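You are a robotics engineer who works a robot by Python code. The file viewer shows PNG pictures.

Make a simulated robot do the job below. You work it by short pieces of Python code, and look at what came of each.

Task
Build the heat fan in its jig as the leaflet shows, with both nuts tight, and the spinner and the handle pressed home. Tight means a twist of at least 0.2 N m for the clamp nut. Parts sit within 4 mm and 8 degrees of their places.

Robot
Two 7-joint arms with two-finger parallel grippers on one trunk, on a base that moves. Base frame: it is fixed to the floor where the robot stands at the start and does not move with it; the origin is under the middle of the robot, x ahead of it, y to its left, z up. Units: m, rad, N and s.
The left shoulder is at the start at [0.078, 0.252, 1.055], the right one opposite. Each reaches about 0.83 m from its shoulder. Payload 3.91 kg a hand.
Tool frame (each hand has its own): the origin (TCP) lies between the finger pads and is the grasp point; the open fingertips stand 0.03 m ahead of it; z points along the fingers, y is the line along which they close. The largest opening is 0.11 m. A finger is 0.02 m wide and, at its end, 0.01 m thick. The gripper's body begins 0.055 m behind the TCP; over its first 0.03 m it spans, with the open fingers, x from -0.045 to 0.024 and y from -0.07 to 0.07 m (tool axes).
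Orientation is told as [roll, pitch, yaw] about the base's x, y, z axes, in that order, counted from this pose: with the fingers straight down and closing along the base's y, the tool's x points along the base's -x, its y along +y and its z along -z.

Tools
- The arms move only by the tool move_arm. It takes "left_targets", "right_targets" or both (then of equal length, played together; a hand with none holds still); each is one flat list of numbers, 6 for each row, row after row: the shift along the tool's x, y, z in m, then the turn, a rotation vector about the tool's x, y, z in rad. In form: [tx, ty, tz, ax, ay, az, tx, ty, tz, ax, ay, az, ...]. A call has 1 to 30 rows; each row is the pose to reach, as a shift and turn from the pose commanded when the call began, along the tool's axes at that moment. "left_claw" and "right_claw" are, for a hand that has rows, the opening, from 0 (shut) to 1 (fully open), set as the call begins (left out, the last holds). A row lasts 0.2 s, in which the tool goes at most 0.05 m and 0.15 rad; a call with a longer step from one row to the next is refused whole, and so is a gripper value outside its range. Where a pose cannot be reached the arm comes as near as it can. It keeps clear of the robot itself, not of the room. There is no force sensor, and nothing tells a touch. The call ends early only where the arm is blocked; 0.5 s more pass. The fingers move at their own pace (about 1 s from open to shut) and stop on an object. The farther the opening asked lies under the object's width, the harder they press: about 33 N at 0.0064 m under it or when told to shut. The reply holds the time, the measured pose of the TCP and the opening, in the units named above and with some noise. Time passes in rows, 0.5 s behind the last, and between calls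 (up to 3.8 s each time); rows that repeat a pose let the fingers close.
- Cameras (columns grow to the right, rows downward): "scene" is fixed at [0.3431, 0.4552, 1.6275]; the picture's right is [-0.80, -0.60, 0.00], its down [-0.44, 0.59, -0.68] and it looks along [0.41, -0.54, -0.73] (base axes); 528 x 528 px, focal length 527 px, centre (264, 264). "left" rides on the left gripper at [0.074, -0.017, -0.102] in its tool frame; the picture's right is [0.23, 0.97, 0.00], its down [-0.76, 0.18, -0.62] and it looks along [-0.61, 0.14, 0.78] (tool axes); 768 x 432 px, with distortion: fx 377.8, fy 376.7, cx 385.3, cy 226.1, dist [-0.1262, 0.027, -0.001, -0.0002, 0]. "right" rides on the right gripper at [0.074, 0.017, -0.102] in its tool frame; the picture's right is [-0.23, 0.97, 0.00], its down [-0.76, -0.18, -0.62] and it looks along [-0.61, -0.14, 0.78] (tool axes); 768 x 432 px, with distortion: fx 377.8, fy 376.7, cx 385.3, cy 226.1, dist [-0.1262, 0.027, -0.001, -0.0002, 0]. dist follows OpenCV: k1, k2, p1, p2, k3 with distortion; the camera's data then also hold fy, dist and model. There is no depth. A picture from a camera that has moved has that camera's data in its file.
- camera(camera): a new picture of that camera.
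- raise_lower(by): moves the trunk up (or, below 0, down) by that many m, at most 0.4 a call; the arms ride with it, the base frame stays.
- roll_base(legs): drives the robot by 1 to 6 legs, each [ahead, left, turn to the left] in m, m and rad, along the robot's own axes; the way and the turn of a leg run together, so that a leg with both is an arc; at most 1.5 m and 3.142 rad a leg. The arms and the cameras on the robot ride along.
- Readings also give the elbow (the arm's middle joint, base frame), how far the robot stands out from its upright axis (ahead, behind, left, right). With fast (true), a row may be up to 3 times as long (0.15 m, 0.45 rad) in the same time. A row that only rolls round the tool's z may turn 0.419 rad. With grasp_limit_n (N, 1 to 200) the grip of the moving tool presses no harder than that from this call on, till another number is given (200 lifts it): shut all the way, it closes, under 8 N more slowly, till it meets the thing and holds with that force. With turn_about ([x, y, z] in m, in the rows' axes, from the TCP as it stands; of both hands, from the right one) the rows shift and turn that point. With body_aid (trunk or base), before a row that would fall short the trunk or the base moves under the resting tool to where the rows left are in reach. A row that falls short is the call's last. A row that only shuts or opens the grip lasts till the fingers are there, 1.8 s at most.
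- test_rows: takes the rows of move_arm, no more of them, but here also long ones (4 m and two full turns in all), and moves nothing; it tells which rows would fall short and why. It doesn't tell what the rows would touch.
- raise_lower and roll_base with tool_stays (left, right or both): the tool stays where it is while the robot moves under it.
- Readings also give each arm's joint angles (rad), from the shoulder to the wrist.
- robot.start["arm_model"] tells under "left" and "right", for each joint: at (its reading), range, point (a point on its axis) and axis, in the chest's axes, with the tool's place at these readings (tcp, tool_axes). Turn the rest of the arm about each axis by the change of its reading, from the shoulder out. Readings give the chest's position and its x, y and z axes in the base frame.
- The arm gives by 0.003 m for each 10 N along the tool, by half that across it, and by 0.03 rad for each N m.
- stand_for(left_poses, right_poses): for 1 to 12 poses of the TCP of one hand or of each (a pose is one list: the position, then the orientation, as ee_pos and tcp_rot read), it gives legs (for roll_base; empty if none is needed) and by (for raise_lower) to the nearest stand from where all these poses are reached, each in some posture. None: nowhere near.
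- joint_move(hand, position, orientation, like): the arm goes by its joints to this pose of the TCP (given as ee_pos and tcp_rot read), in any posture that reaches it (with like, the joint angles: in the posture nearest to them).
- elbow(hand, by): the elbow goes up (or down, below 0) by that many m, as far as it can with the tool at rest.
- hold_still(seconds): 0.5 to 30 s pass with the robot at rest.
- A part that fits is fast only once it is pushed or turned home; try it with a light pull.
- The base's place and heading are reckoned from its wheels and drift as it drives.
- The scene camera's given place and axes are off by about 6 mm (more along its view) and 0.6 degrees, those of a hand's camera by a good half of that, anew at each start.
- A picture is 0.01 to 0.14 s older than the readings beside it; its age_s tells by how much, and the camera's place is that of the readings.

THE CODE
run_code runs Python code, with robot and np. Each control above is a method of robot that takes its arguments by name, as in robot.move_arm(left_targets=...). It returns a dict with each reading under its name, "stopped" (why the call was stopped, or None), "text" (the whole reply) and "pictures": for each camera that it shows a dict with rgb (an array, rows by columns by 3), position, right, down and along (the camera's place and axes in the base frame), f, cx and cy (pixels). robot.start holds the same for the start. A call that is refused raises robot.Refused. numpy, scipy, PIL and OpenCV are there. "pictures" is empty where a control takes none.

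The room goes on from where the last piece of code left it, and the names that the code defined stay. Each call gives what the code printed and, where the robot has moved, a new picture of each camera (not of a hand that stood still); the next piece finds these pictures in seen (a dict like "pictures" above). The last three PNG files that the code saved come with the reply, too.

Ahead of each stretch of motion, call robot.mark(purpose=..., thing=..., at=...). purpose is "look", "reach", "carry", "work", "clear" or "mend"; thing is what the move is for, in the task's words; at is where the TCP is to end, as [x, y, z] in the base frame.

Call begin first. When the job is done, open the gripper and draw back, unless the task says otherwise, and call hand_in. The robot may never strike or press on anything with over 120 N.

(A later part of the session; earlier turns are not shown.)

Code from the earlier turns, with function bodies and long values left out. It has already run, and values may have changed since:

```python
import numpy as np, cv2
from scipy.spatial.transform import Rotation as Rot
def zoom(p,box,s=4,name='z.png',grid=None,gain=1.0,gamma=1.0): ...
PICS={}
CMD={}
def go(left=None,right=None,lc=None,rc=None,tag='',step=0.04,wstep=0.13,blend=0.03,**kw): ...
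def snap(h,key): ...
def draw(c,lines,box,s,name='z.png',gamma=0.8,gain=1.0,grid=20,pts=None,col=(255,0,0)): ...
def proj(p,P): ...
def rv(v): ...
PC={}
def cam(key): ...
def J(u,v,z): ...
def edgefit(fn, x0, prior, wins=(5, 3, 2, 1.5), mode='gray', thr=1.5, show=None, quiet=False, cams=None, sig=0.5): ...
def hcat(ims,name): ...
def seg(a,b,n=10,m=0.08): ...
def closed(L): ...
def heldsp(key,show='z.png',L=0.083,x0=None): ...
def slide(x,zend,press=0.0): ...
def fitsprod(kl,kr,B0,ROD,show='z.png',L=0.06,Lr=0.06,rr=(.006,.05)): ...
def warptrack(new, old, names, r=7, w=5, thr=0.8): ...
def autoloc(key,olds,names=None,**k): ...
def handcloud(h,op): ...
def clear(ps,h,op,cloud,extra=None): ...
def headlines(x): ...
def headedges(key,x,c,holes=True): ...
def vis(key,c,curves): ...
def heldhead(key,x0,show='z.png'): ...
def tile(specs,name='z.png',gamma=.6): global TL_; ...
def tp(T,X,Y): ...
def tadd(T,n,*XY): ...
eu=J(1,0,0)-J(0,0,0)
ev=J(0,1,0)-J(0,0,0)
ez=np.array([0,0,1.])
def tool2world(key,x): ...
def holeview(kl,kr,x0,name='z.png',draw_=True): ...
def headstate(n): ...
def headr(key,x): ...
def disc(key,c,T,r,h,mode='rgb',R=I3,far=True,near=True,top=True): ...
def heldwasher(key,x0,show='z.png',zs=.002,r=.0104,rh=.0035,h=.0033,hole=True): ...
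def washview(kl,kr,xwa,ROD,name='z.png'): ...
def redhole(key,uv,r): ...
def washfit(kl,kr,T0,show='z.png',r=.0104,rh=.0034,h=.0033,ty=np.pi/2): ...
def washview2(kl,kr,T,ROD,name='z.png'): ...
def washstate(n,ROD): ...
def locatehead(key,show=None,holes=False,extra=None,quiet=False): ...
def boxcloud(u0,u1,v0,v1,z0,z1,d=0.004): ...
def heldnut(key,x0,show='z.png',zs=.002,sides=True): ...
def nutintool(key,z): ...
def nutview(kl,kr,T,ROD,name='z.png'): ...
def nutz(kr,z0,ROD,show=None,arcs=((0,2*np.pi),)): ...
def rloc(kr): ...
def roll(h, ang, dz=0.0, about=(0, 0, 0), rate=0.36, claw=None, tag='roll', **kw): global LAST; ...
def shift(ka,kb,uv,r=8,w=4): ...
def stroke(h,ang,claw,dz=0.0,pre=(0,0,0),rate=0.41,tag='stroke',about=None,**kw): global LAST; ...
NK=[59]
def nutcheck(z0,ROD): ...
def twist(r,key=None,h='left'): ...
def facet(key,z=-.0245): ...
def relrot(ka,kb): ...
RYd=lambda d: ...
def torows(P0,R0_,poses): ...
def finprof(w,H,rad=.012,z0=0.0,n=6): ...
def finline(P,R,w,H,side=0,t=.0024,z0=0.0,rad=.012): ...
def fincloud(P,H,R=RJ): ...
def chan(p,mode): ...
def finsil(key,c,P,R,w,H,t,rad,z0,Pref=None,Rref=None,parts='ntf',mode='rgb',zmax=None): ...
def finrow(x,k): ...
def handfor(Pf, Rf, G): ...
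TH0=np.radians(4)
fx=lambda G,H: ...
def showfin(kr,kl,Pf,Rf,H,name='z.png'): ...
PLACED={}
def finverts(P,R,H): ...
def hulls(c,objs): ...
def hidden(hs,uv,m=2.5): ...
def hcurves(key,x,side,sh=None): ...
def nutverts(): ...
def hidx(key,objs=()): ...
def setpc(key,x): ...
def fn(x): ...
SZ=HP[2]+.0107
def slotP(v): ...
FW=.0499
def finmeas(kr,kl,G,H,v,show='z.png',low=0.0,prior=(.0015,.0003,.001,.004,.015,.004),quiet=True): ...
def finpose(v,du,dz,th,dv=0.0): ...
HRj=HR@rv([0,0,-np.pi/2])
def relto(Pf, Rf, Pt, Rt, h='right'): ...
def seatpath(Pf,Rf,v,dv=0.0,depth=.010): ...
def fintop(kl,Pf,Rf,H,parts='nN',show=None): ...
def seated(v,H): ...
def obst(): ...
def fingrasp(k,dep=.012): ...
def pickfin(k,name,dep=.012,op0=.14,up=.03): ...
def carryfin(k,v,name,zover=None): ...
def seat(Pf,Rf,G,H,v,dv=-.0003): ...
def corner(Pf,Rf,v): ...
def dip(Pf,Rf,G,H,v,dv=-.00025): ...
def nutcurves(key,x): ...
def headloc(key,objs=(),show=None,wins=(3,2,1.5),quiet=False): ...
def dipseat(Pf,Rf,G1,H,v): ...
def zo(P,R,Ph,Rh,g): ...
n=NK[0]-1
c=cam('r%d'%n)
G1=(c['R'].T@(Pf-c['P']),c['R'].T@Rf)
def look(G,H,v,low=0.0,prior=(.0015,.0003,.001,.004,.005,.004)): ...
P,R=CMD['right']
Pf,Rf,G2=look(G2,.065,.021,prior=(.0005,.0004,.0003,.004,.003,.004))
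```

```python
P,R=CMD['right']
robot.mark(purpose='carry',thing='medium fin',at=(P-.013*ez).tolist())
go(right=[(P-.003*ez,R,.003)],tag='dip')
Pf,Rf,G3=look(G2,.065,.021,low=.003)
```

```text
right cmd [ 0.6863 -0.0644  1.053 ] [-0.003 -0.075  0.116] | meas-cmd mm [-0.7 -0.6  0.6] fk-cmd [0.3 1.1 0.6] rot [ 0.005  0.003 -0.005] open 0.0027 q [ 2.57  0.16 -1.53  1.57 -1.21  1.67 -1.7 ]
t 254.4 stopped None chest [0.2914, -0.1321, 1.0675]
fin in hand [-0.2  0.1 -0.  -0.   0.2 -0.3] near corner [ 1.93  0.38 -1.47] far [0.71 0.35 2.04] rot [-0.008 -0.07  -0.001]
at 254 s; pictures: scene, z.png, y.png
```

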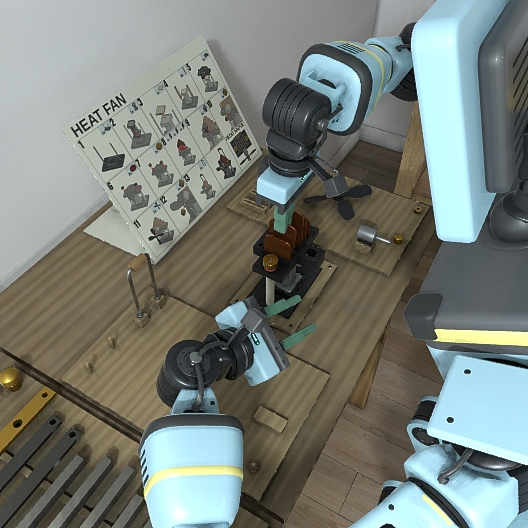

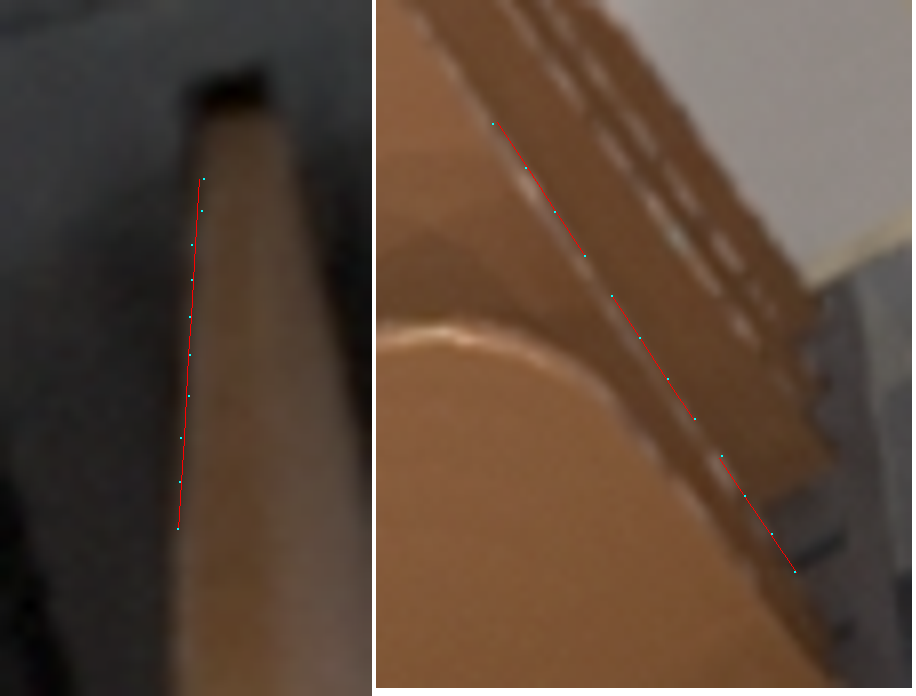

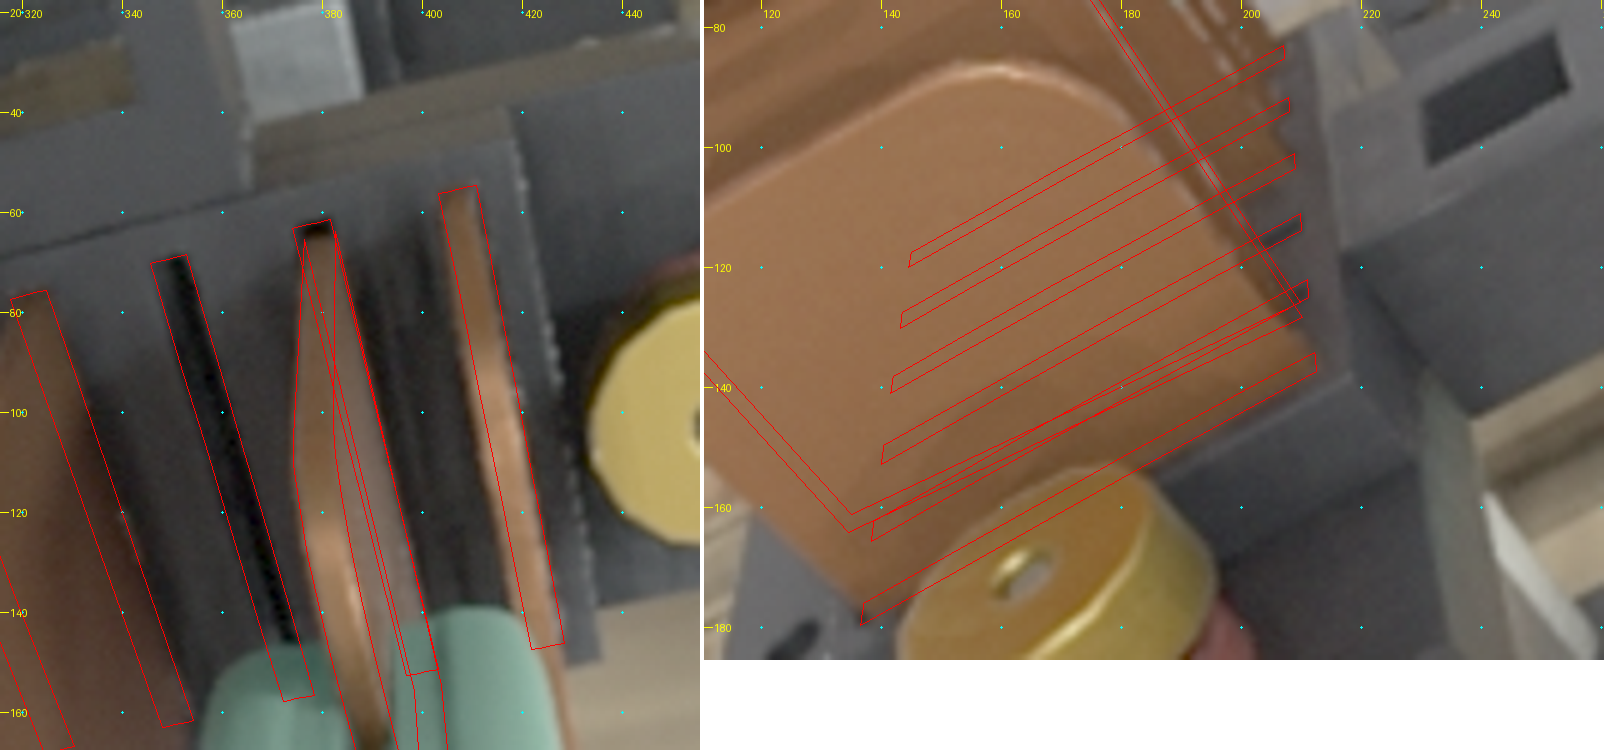

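```python
Rf2=Rf@rv([.005,0,0])
Pf,Rf,z=seat(Pf,Rf2,G3,.065,.021,dv=.0001)
```

```text
right cmd [ 0.6908 -0.0641  1.0401] [-0.004 -0.005  0.116] | meas-cmd mm [1.1 1.8 3.6] fk-cmd [0.4 1.4 3.2] rot [ 0.    -0.003 -0.003] open 0.0027 q [ 2.54  0.15 -1.53  1.52 -1.19  1.69 -1.74]
t 255.8 stopped None chest [0.2911, -0.1322, 1.0676]
fin in hand [ 0.2 -0.   0.   0.5 -0.3  0. ] near corner [  0.59   0.02 -10.37] far [ -0.51   0.23 -10.11] rot [-0.013 -0.005  0.004]
top above block 54.16 [ 0.1 -0.5  0.6]
at 256 s; pictures: scene, right, y.png, z.png
```

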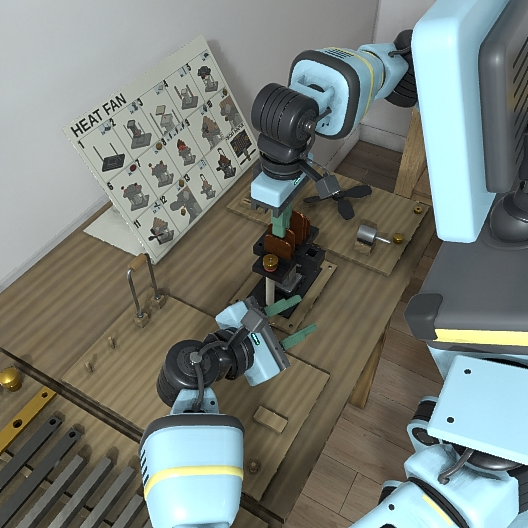

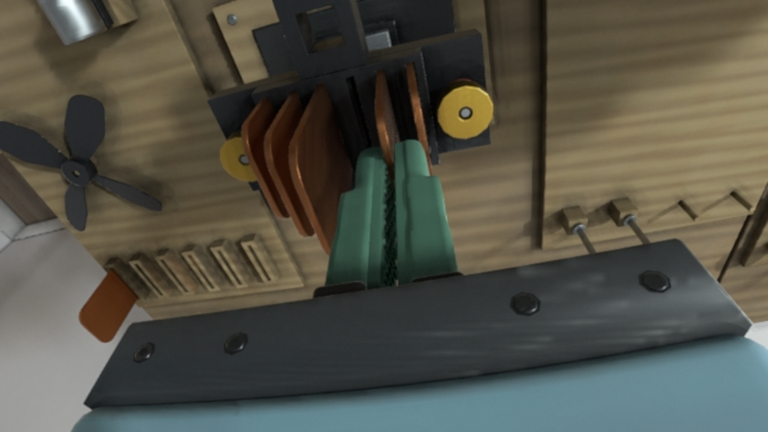

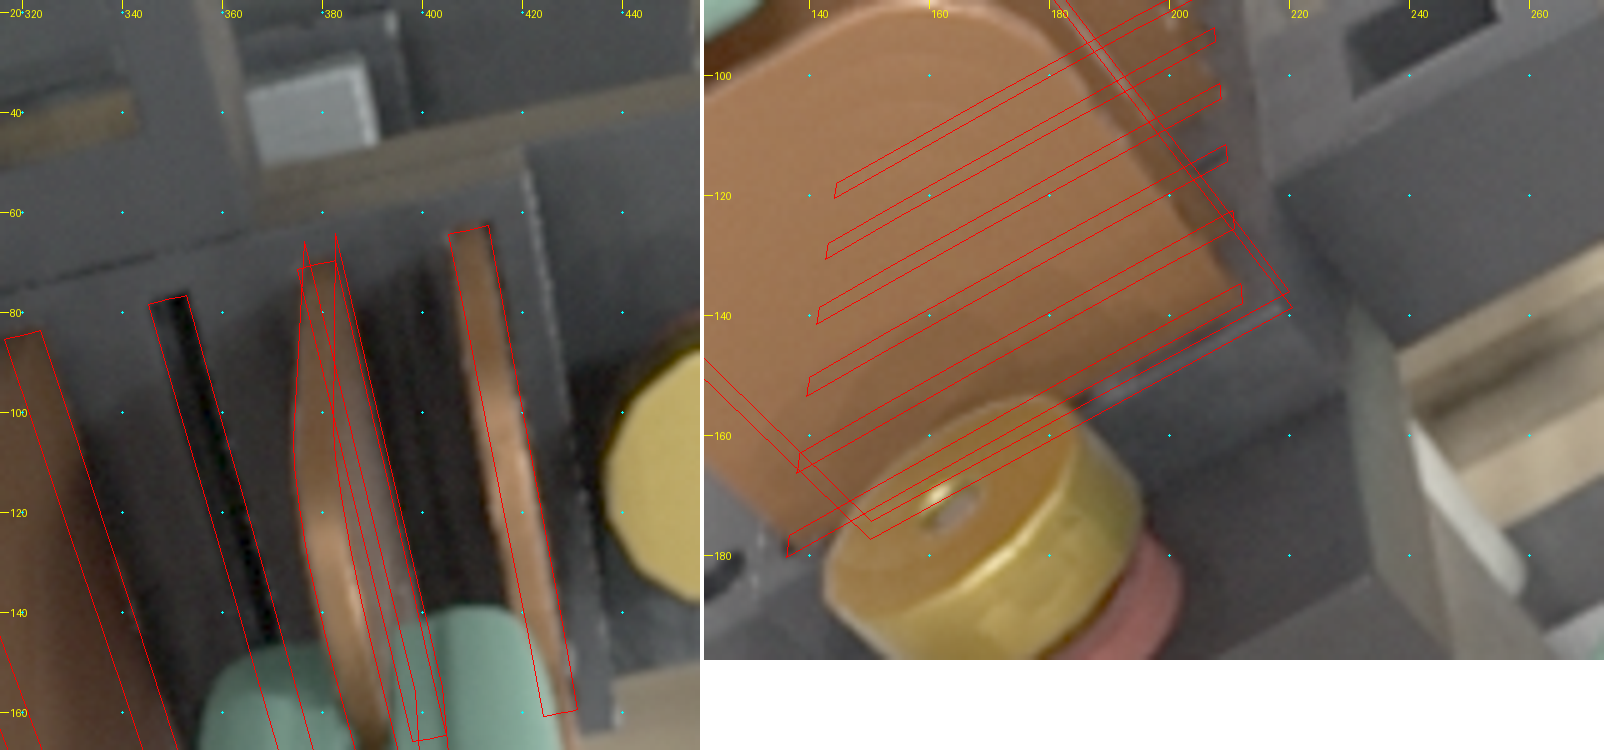

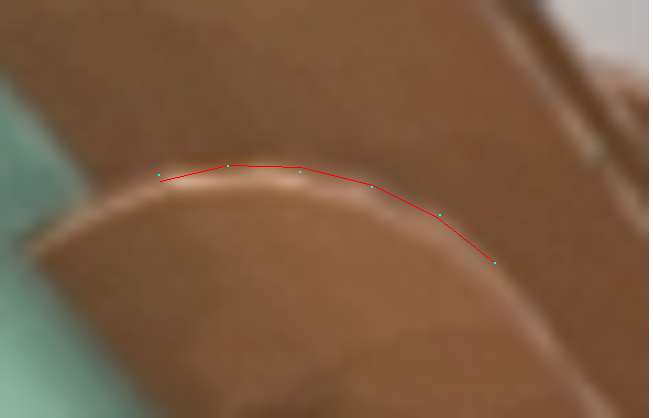

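```python
n=NK[0]-1;cr=cam('r%d'%n)
Pt,Rt,Ht=PLACED[-.007]
x=edgefit(lambda x:finsil('r%d'%n,cr,Pt+Rt@[x[0],x[1],0],Rt@rv([x[2],0,0]),FW,Ht,.003,.012,.014,Pt,Rt,'nN')+[('r%d'%n,seg(*(Pt+(Rt@rv([x[2],0,0]))@np.array([a,-.0015+x[1],Ht]) for a in(-.013,0)),6),0,'rgb')],[0,0,0],[.0005,.0004,.03],wins=(4,2.5,1.5),show='x.png');print(x)
PLACED[.021]=seated(.021,.065)
c=pickfin(5,'tall fin',dep=.0095,op0=.10)
```

```text
edgefit n 20 of 20 med|e| 0.15 out 0
[-0.     -0.0004  0.0058]
[6, 12, 15, 34, 67, 104, 139, 161, 181, 200, 219, 232, 227, 224]
right cmd [ 0.6908 -0.0641  1.0401] [-0.004 -0.005  0.116] | meas-cmd mm [-0.8  1.6  0.3] fk-cmd [0.3 1.1 1.1] rot [ 0.007  0.002 -0.002] open 0.0107 q [ 2.53  0.16 -1.53  1.52 -1.19  1.68 -1.74]
t 256.4 stopped None chest [0.2914, -0.1321, 1.0675]
right cmd [ 0.8884 -0.3952  0.9595] [0.    0.    0.099] | meas-cmd mm [-0.9 -0.  -0.9] fk-cmd [-1.6  0.2 -0. ] rot [0.    0.006 0.001] open 0.0153 q [ 2.32  0.73 -1.61  1.23 -1.47  1.7  -2.62]
t 259.9 stopped None chest [0.2897, -0.1326, 1.0723]
at 260 s; pictures: scene, right, x.png, z.png
```

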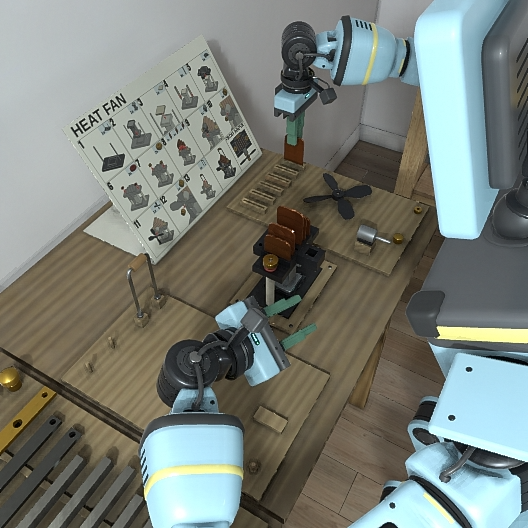

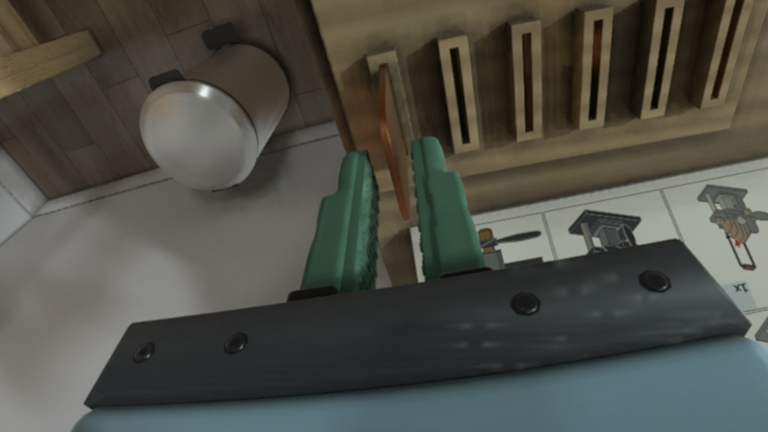

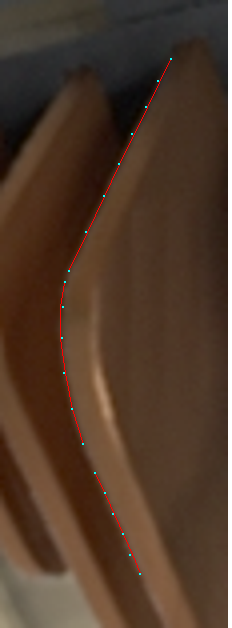

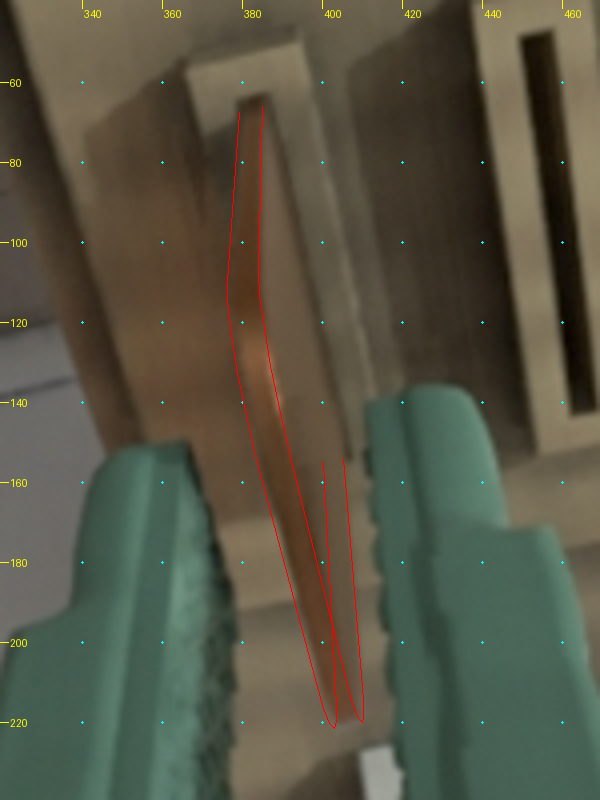

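```python
LEAN=-.02
def finpose(v,du,dz,th,dv=0.0):
    R=HRj@rv([LEAN,0,0])@rv([0,-th,0]);C=slotP(v)+HRj@[-.0255+du,dv,dz];return C+R@[FW/2,0,0],R
FF=[np.array([.0005,.0006,0]),np.array([.002,.003,-.003])]
def zo(P,R,Ph,Rh,g):
    return [(P+.04*ez,R,.025,.012),(J(.125,-.16,1.09),R,.045,.05),(J(.06,-.0,1.155),Rh,.045,.025),(Ph+.06*ez+.004*eu+.0012*ev,Rh,.03,.012),(Ph+.01*ez,Rh,.02,.003),(Ph,Rh,.01)]
G,ps=carryfin(5,.007,'tall fin',zo)
if np.allclose(ps['right'][-1][0],CMD['right'][0]): Pf,Rf,G1=look(G,.0805,.007)
```

```text
right cmd [ 0.8884 -0.3952  0.9595] [0.    0.    0.099] | meas-cmd mm [-0.9  0.2 -1.2] fk-cmd [-2.2 -0.3 -1.3] rot [0.001 0.006 0.001] open 0.0026 q [ 2.32  0.73 -1.61  1.23 -1.47  1.7  -2.62]
t 260.7 stopped None chest [0.2897, -0.1326, 1.0723]
G [-2.1936  0.     98.5712]
[228, 234, 214, 195, 167, 133, 103, 82, 57, 36, 14, 8, 11, 11, 11, 7, 3]
right cmd [ 0.6845 -0.0775  1.0733] [-0.026 -0.073  0.116] | meas-cmd mm [ 0.7 -0.4  1.5] fk-cmd [1.2 0.8 2.1] rot [ 0.003  0.001 -0.011] open 0.0028 q [ 2.59  0.18 -1.5   1.56 -1.19  1.73 -1.71]
t 264.6 stopped None chest [0.291, -0.1322, 1.0698]
fin in hand [-1.1 -0.2  0.1  0.7  0.5  0.3] near corner [ 2.28 -0.68  4.66] far [ 1.05 -0.8   8.24] rot [-0.023 -0.072 -0.003]
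at 265 s; pictures: scene, right, z.png, y.png
```

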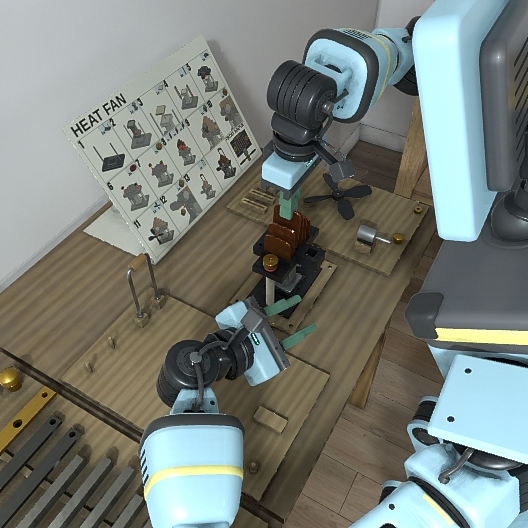

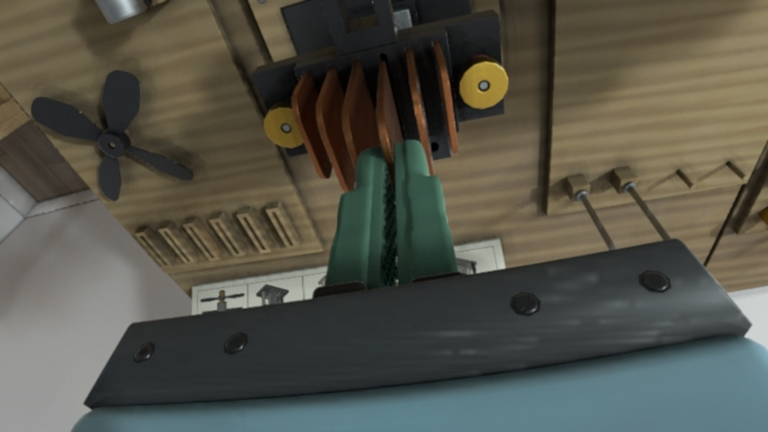

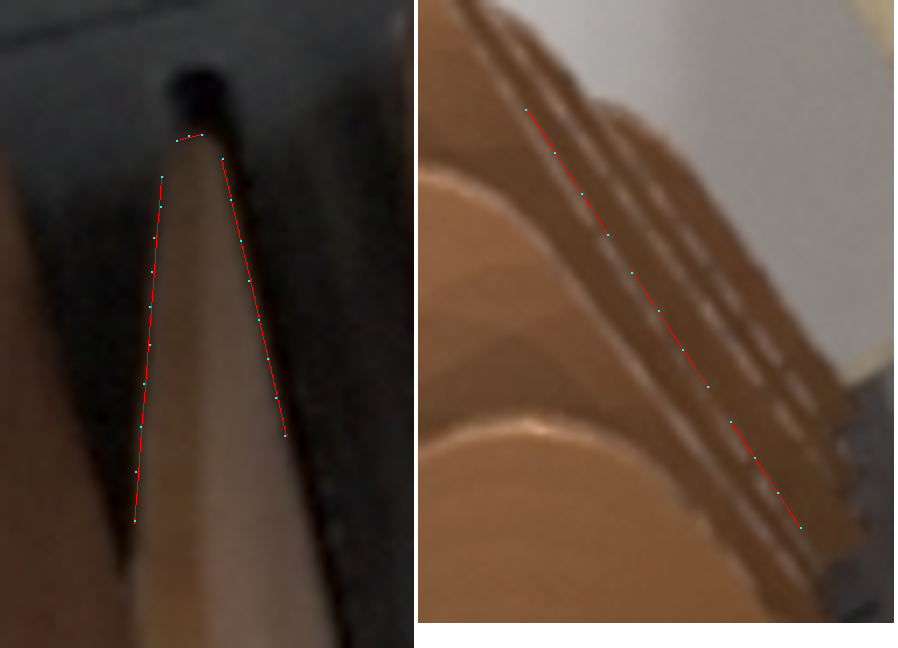

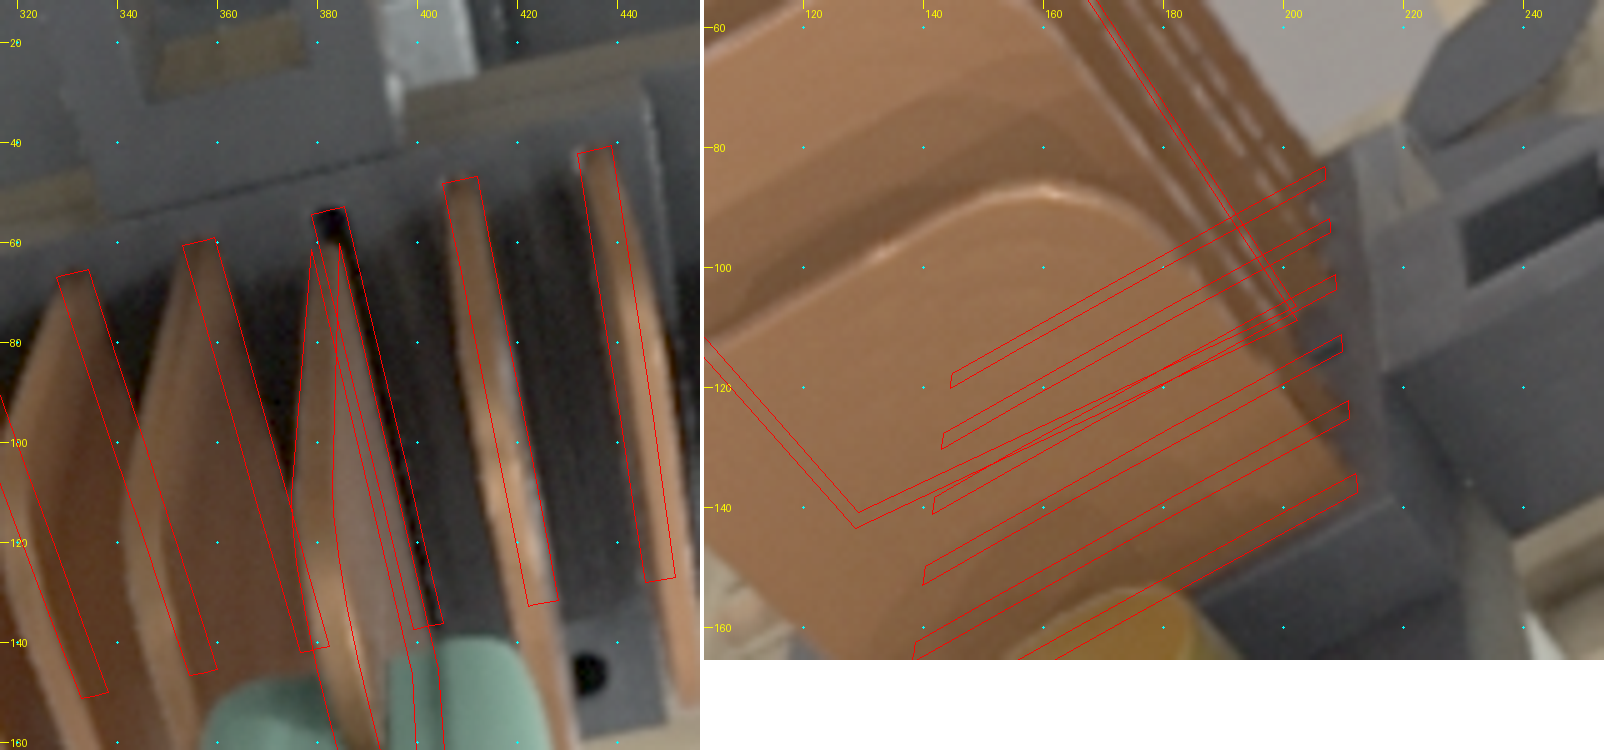

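```python
n=NK[0]-1;z=fintop('l%d'%n,Pf,Rf,.0805,parts='N',show='x.png');dz=z-((Pf+Rf@[0,0,.0805])[2]-SZ);print(dz)
dz=np.clip(dz*.7,-.002,.002)
Pf=Pf+Rf@[-.3*dz,0,dz];c=cam('r%d'%n);G1=(c['R'].T@(Pf-c['P']),c['R'].T@Rf);print(corner(Pf,Rf,.007)*1e3,G1[0])
Pf,Rf,G2=dip(Pf,Rf,G1,.0805,.007,dv=.00005)
```

```text
top above block 86.69 [0. 0. 0.]
0.0
[ 2.2835 -0.7036  4.6597] [-0.0011 -0.0002  0.0985]
right cmd [ 0.6843 -0.0766  1.0666] [-0.028 -0.071  0.12 ] | meas-cmd mm [ 1.1 -0.6  2.5] fk-cmd [0.8 0.8 3.5] rot [ 0.004  0.002 -0.005] open 0.0028 q [ 2.58  0.18 -1.51  1.57 -1.2   1.72 -1.72]
t 265.5 stopped None chest [0.2911, -0.1322, 1.0698]
fin in hand [-0.1 -0.1  0.   0.1 -0.   0.3] near corner [ 1.89 -0.26 -1.17] far [0.67 0.13 2.26] rot [-0.022 -0.069  0.007]
at 266 s; pictures: scene, right, x.png, z.png, y.png
```

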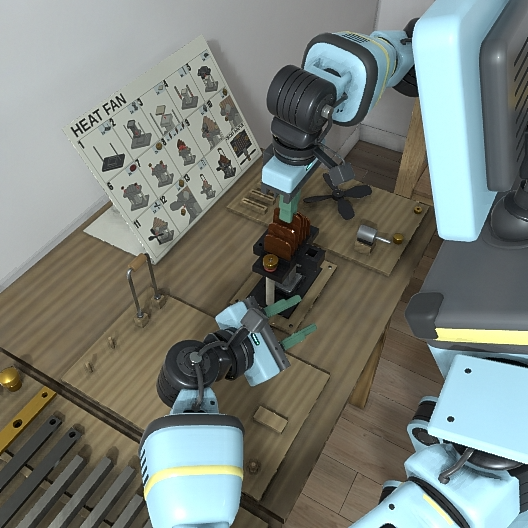

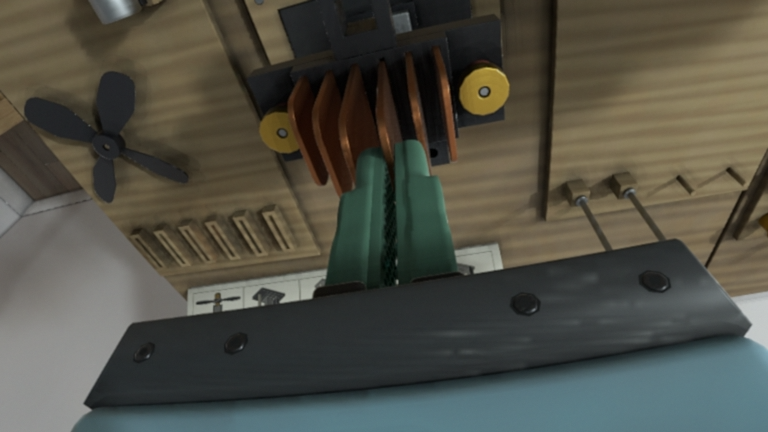

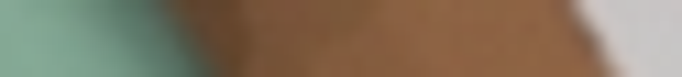

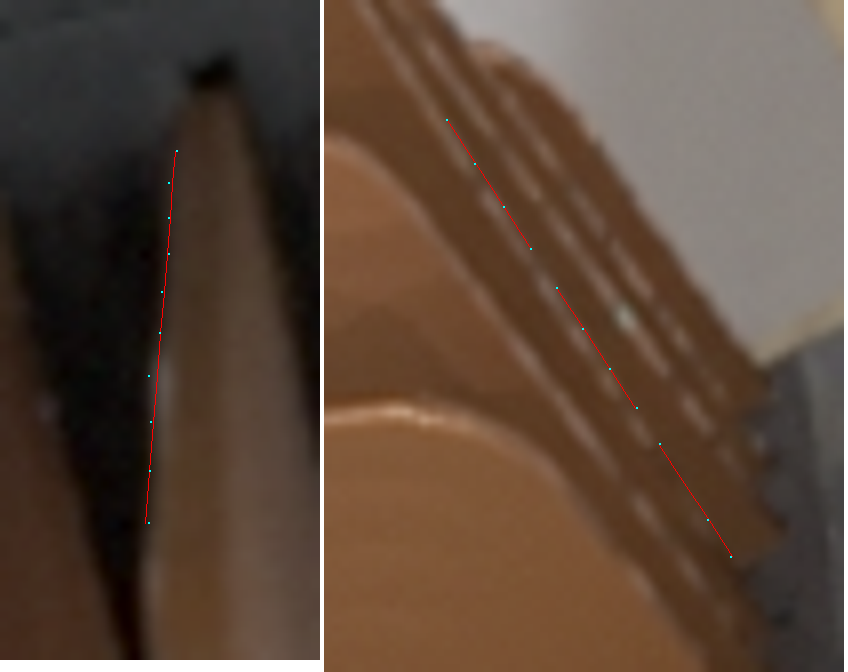

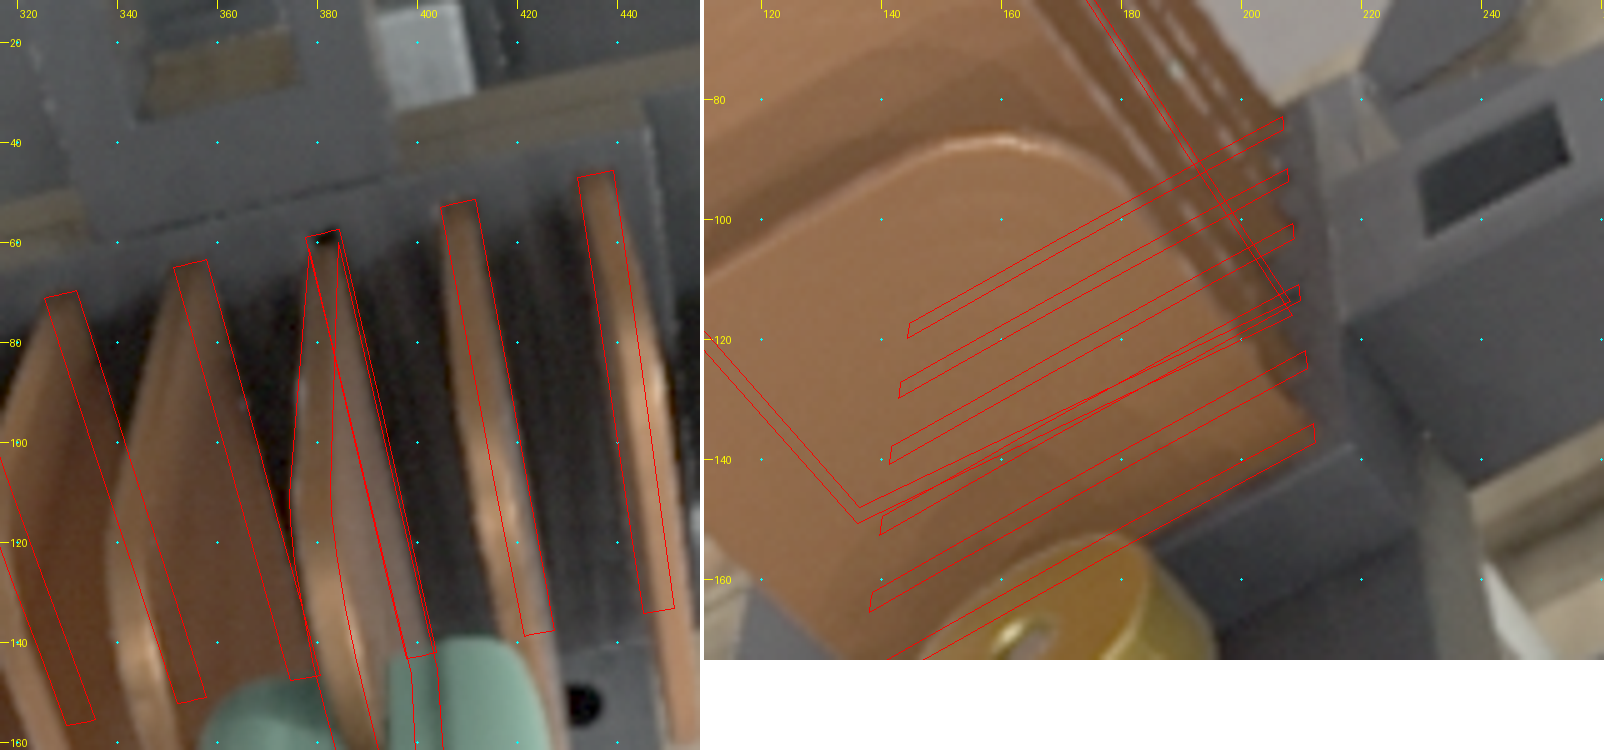

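```python
a=relto(Pf,Rf,*finpose(.007,.0004,-.003,TH0,0))
go(right=[(*a,.003)],tag='dip')
Pf,Rf,G3=look(G2,.0805,.007,low=.004)
```

```text
right cmd [ 0.6827 -0.0764  1.0648] [-0.03  -0.072  0.114] | meas-cmd mm [0.5 0.1 3. ] fk-cmd [0.4 0.5 3.7] rot [ 0.006 -0.004 -0.007] open 0.0028 q [ 2.58  0.18 -1.51  1.58 -1.2   1.72 -1.7 ]
t 266.1 stopped None chest [0.2908, -0.1323, 1.0698]
fin in hand [-0.6  0.4 -0.  -0.6  0.1 -0.4] near corner [-0.65  0.59 -2.69] far [-1.89  0.42  1.07] rot [-0.025 -0.075 -0.004]
at 266 s; pictures: scene, z.png, y.png
```

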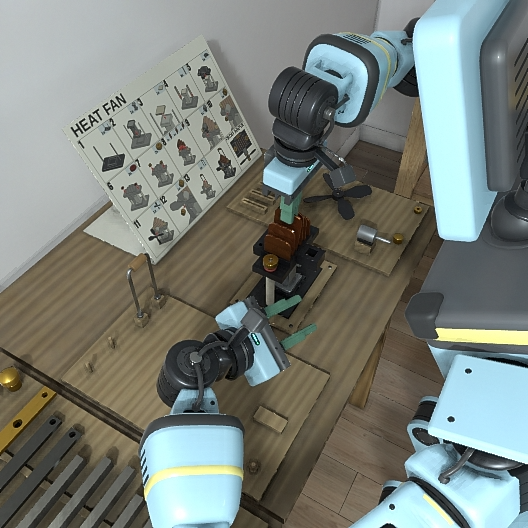

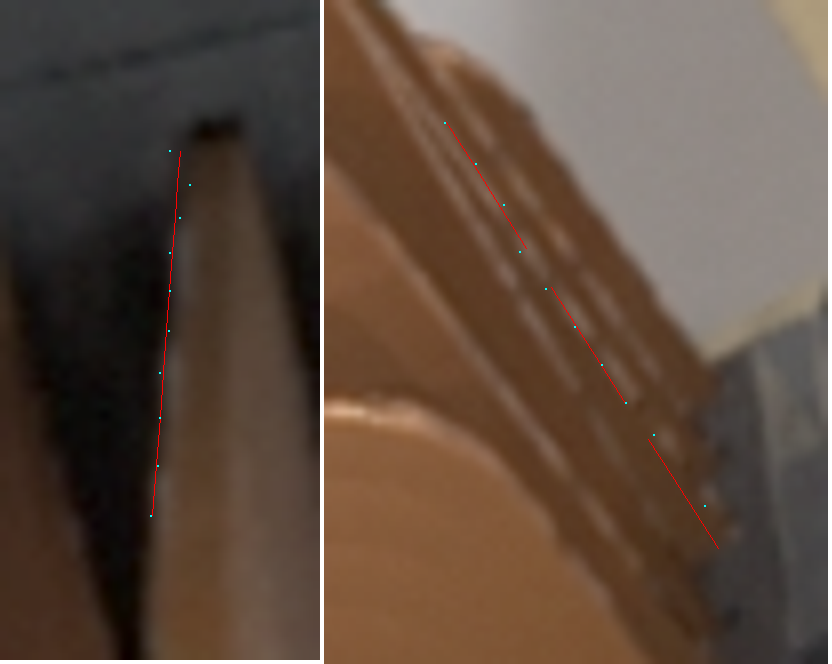

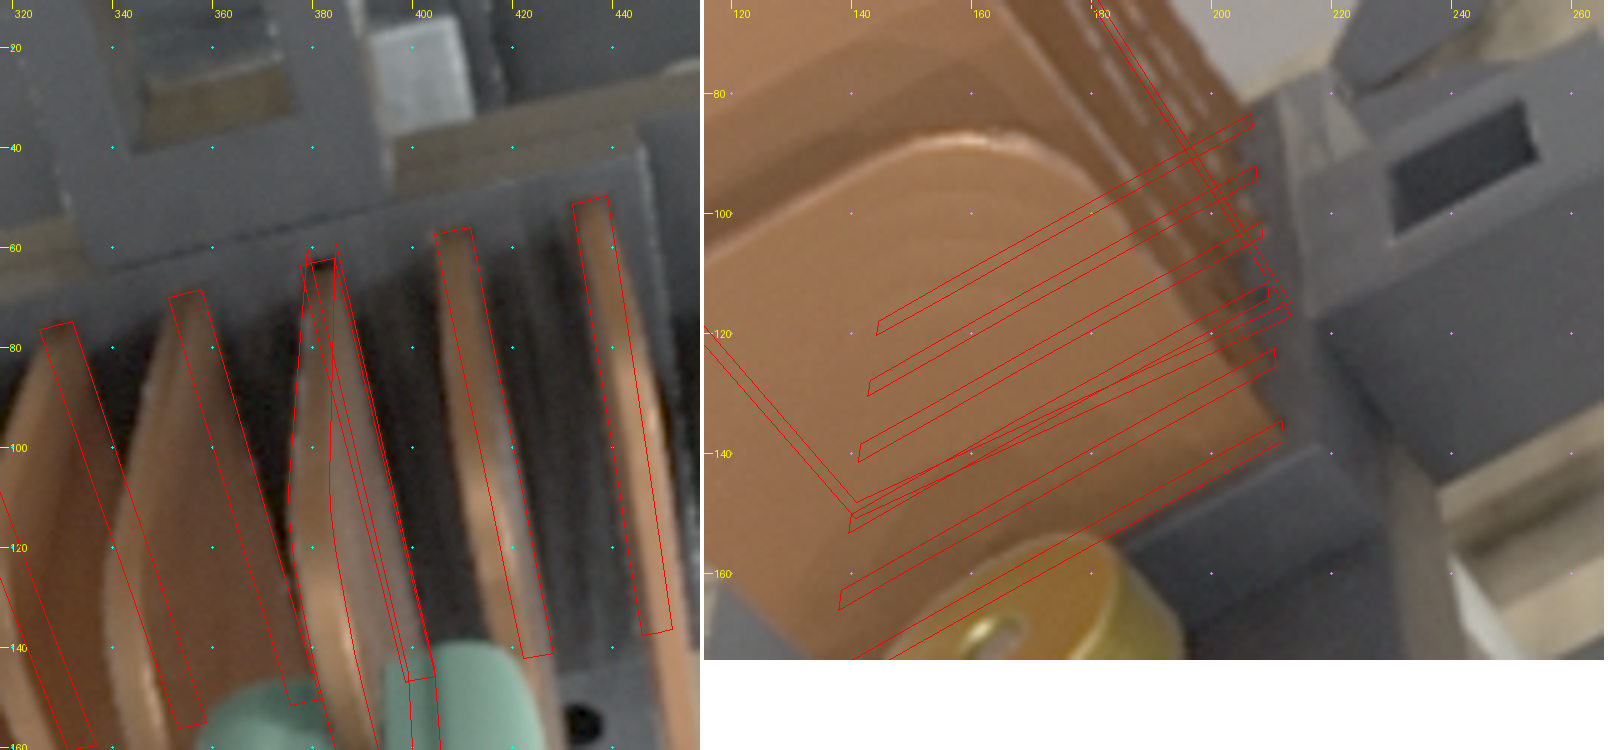

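```python
n=NK[0]-1
ims=[]
for k in (n-2,n-1,n):
    c=cam('r%d'%k);u=proj(c,slotP(.007)+HRj@[-.0255,0,0])[0].round().astype(int)
    ims.append(zoom(PICS['r%d'%k],(u[0]-14,u[1]-6,u[0]+14,u[1]+34),18,None,gamma=.45,grid=5));print(k,proj(c,slotP(.007)+HRj@[-.0255,0,0]),(PC['r%d'%k]*1e3).round(1))
hcat(ims,'z.png')
hcat([zoom(PICS['l%d'%k],(130,0,225,130),5,None,gamma=.6) for k in(n-2,n-1,n)],'y.png')
```

```text
105 [[382.0044  53.2747]] [-0.3 -0.  -0.4 -0.7 -0.1  1.5]
106 [[380.9251  57.7632]] [-0.1 -0.5 -0.5  0.2  0.1  1.2]
107 [[380.8805  62.5571]] [-1.   0.2  0.1 -1.3 -0.5  0.6]
at 266 s; pictures: z.png, y.png
```

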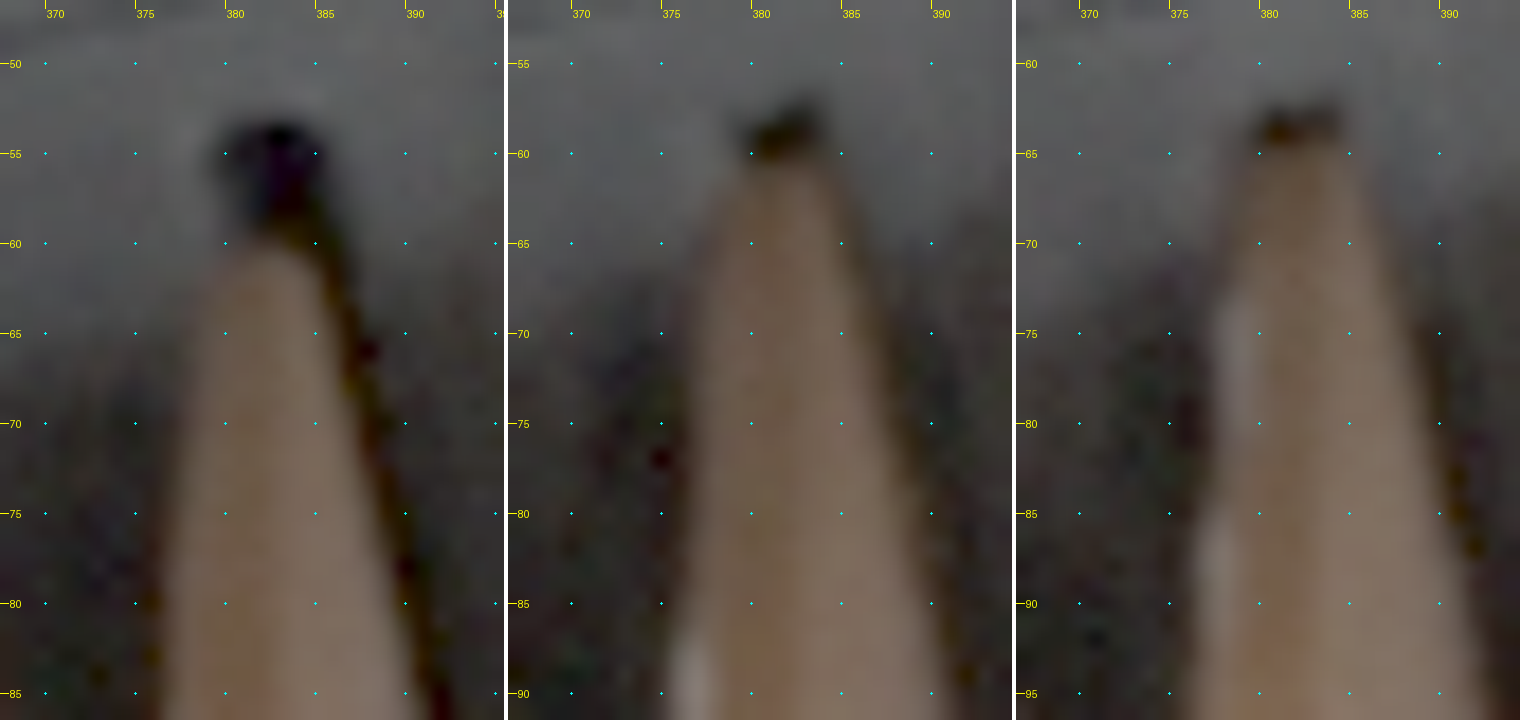

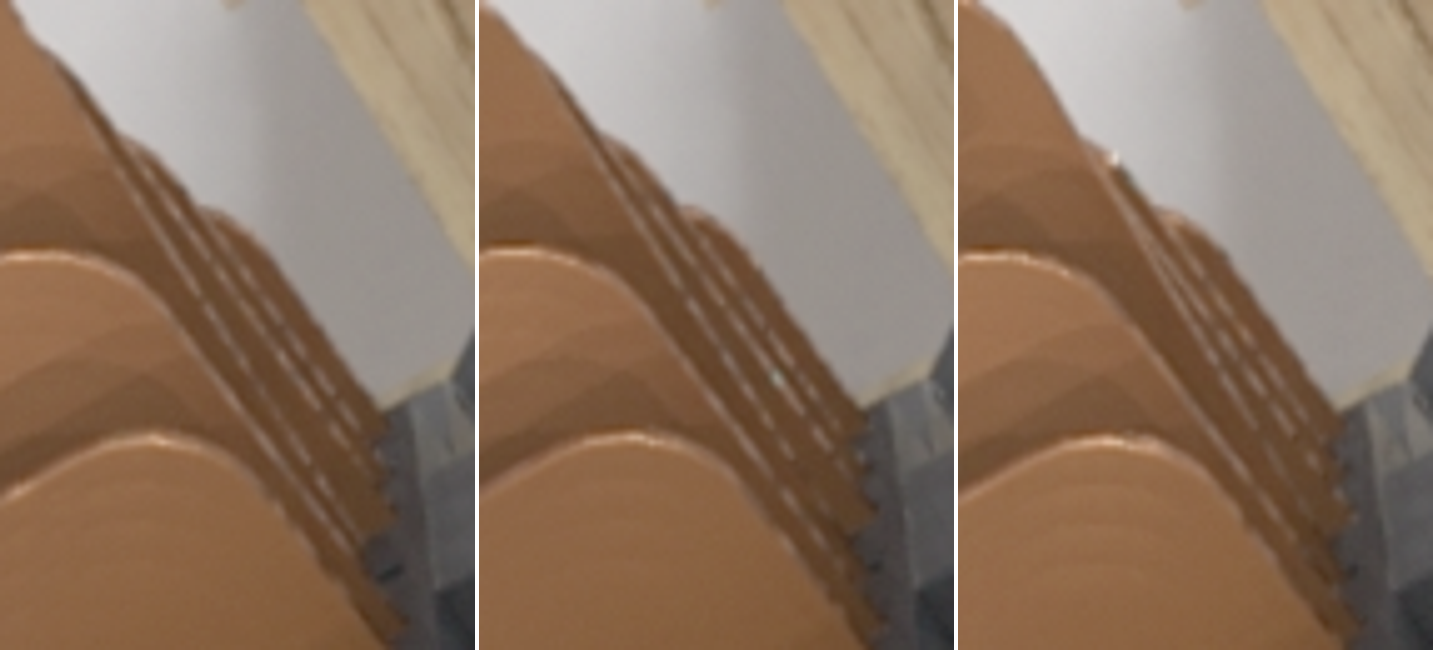

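```python
kr,kl='r107','l107';cr,cl=cam(kr),cam(kl)
P0,R0f=cr['P']+cr['R']@G2[0],cr['R']@G2[1];piv=cr['P']+cr['R']@[0,0,.025]
def pose(x):
    dR=R0f@rv([0,x[0],0])@R0f.T;return piv+dR@(P0-piv)+R0f@[x[1],x[3],x[2]],dR@R0f
def fn(x):
    P,R=pose(x);W=lambda a:P+R@np.array(a);w=FW/2;t=.0015
    o=finsil(kl,cl,P,R,FW,.0805,.003,.012,.052,P0,R0f,'n',zmax=.069)+[(kl,finsil(kl,cl,P,R,FW,.0805,.003,.012,.052,P0,R0f,'N')[0][1][:3],0,'rgb')]
    o.append((kr,seg(W([-w,-t,0]),W([-w,t,0]),5,.25),0,'rgb'))
    o.append((kr,seg(W([-w,-t,.012]),W([-w,-t,.066]),10),0,'rgb'))
    return o
x=edgefit(fn,[-.03,0,0,0],[.03,.0005,.001,.0003],wins=(3,2,1.5),show='z.png');print(x)
Pf,Rf=pose(x);print(corner(Pf,Rf,.007)*1e3,Rot.from_matrix(HRj.T@Rf).as_rotvec())
draw(cl,[closed(finline(Pf,Rf,FW,.0805,s,.003)) for s in(-1,1)],(110,0,225,130),7,'y.png',gamma=.6)
```

```text
edgefit n 23 of 26 med|e| 0.19 out 0
[-0.0068  0.0005 -0.0005  0.    ]
[ 1.0177  0.1926 -3.2132] [-0.0208 -0.0822 -0.0041]
at 266 s; pictures: z.png, y.png
```

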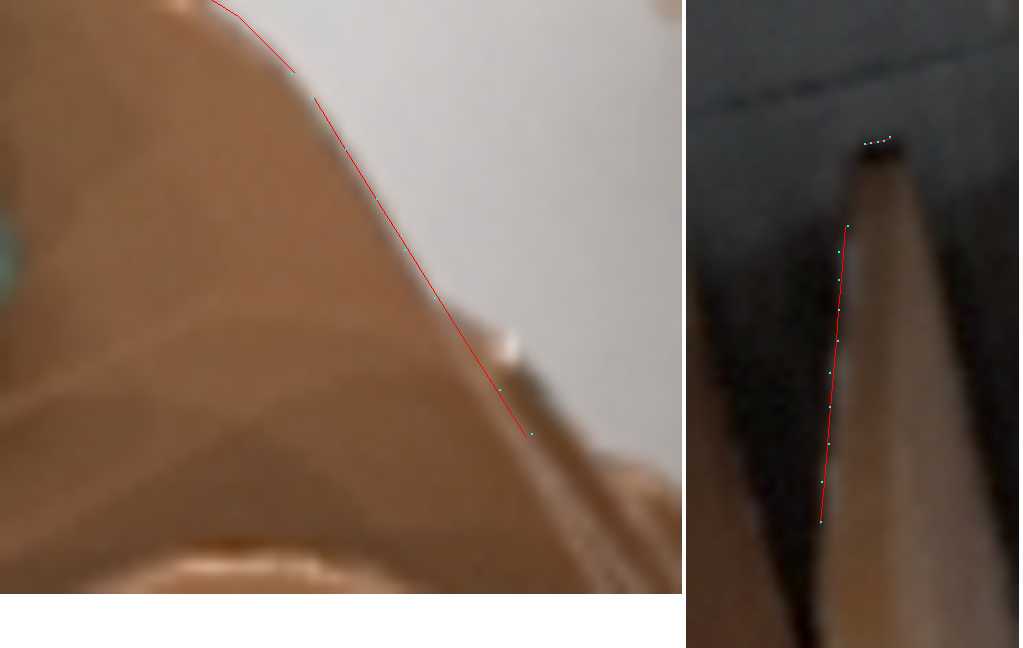

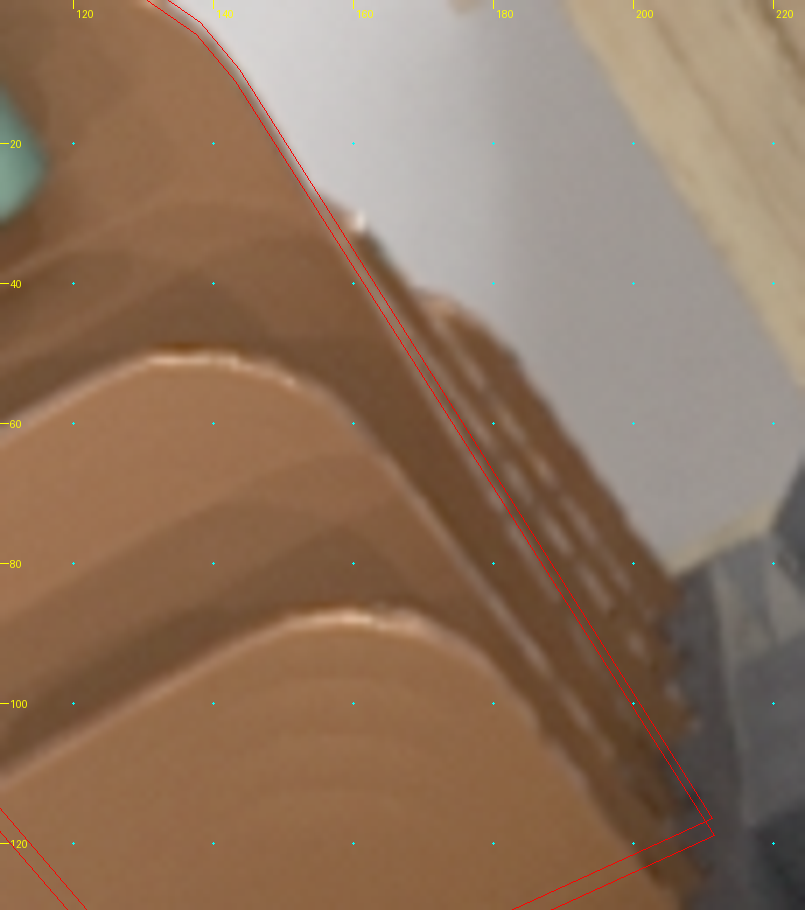

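```python
def fn(x):
    P,R=pose(x);W=lambda a:P+R@np.array(a);w=FW/2;t=.0015
    o=finsil(kl,cl,P,R,FW,.0805,.003,.012,.058,P0,R0f,'n',zmax=.069)+[(kl,finsil(kl,cl,P,R,FW,.0805,.003,.012,.052,P0,R0f,'N')[0][1][:2],0,'rgb')]
    o.append((kr,seg(W([-w,-t,0]),W([-w,t,0]),5,.25),1,'R'))
    o.append((kr,seg(W([-w,-t,.012]),W([-w,-t,.066]),10),0,'rgb'))
    return o
x=edgefit(fn,[-.035,0,0,0],[.02,.0005,.001,.0003],wins=(2,1.5),show='z.png');print(x)
Pf,Rf=pose(x);print(corner(Pf,Rf,.007)*1e3,Rot.from_matrix(HRj.T@Rf).as_rotvec())
draw(cl,[closed(finline(Pf,Rf,FW,.0805,s,.003)) for s in(-1,1)],(110,0,225,130),7,'y.png',gamma=.6)
```

```text
edgefit n 24 of 25 med|e| 0.18 out 1
[-0.0264  0.0004 -0.0002 -0.0002]
[ 2.3756 -0.0032 -3.2461] [-0.0208 -0.1018 -0.0039]
at 266 s; pictures: z.png, y.png
```

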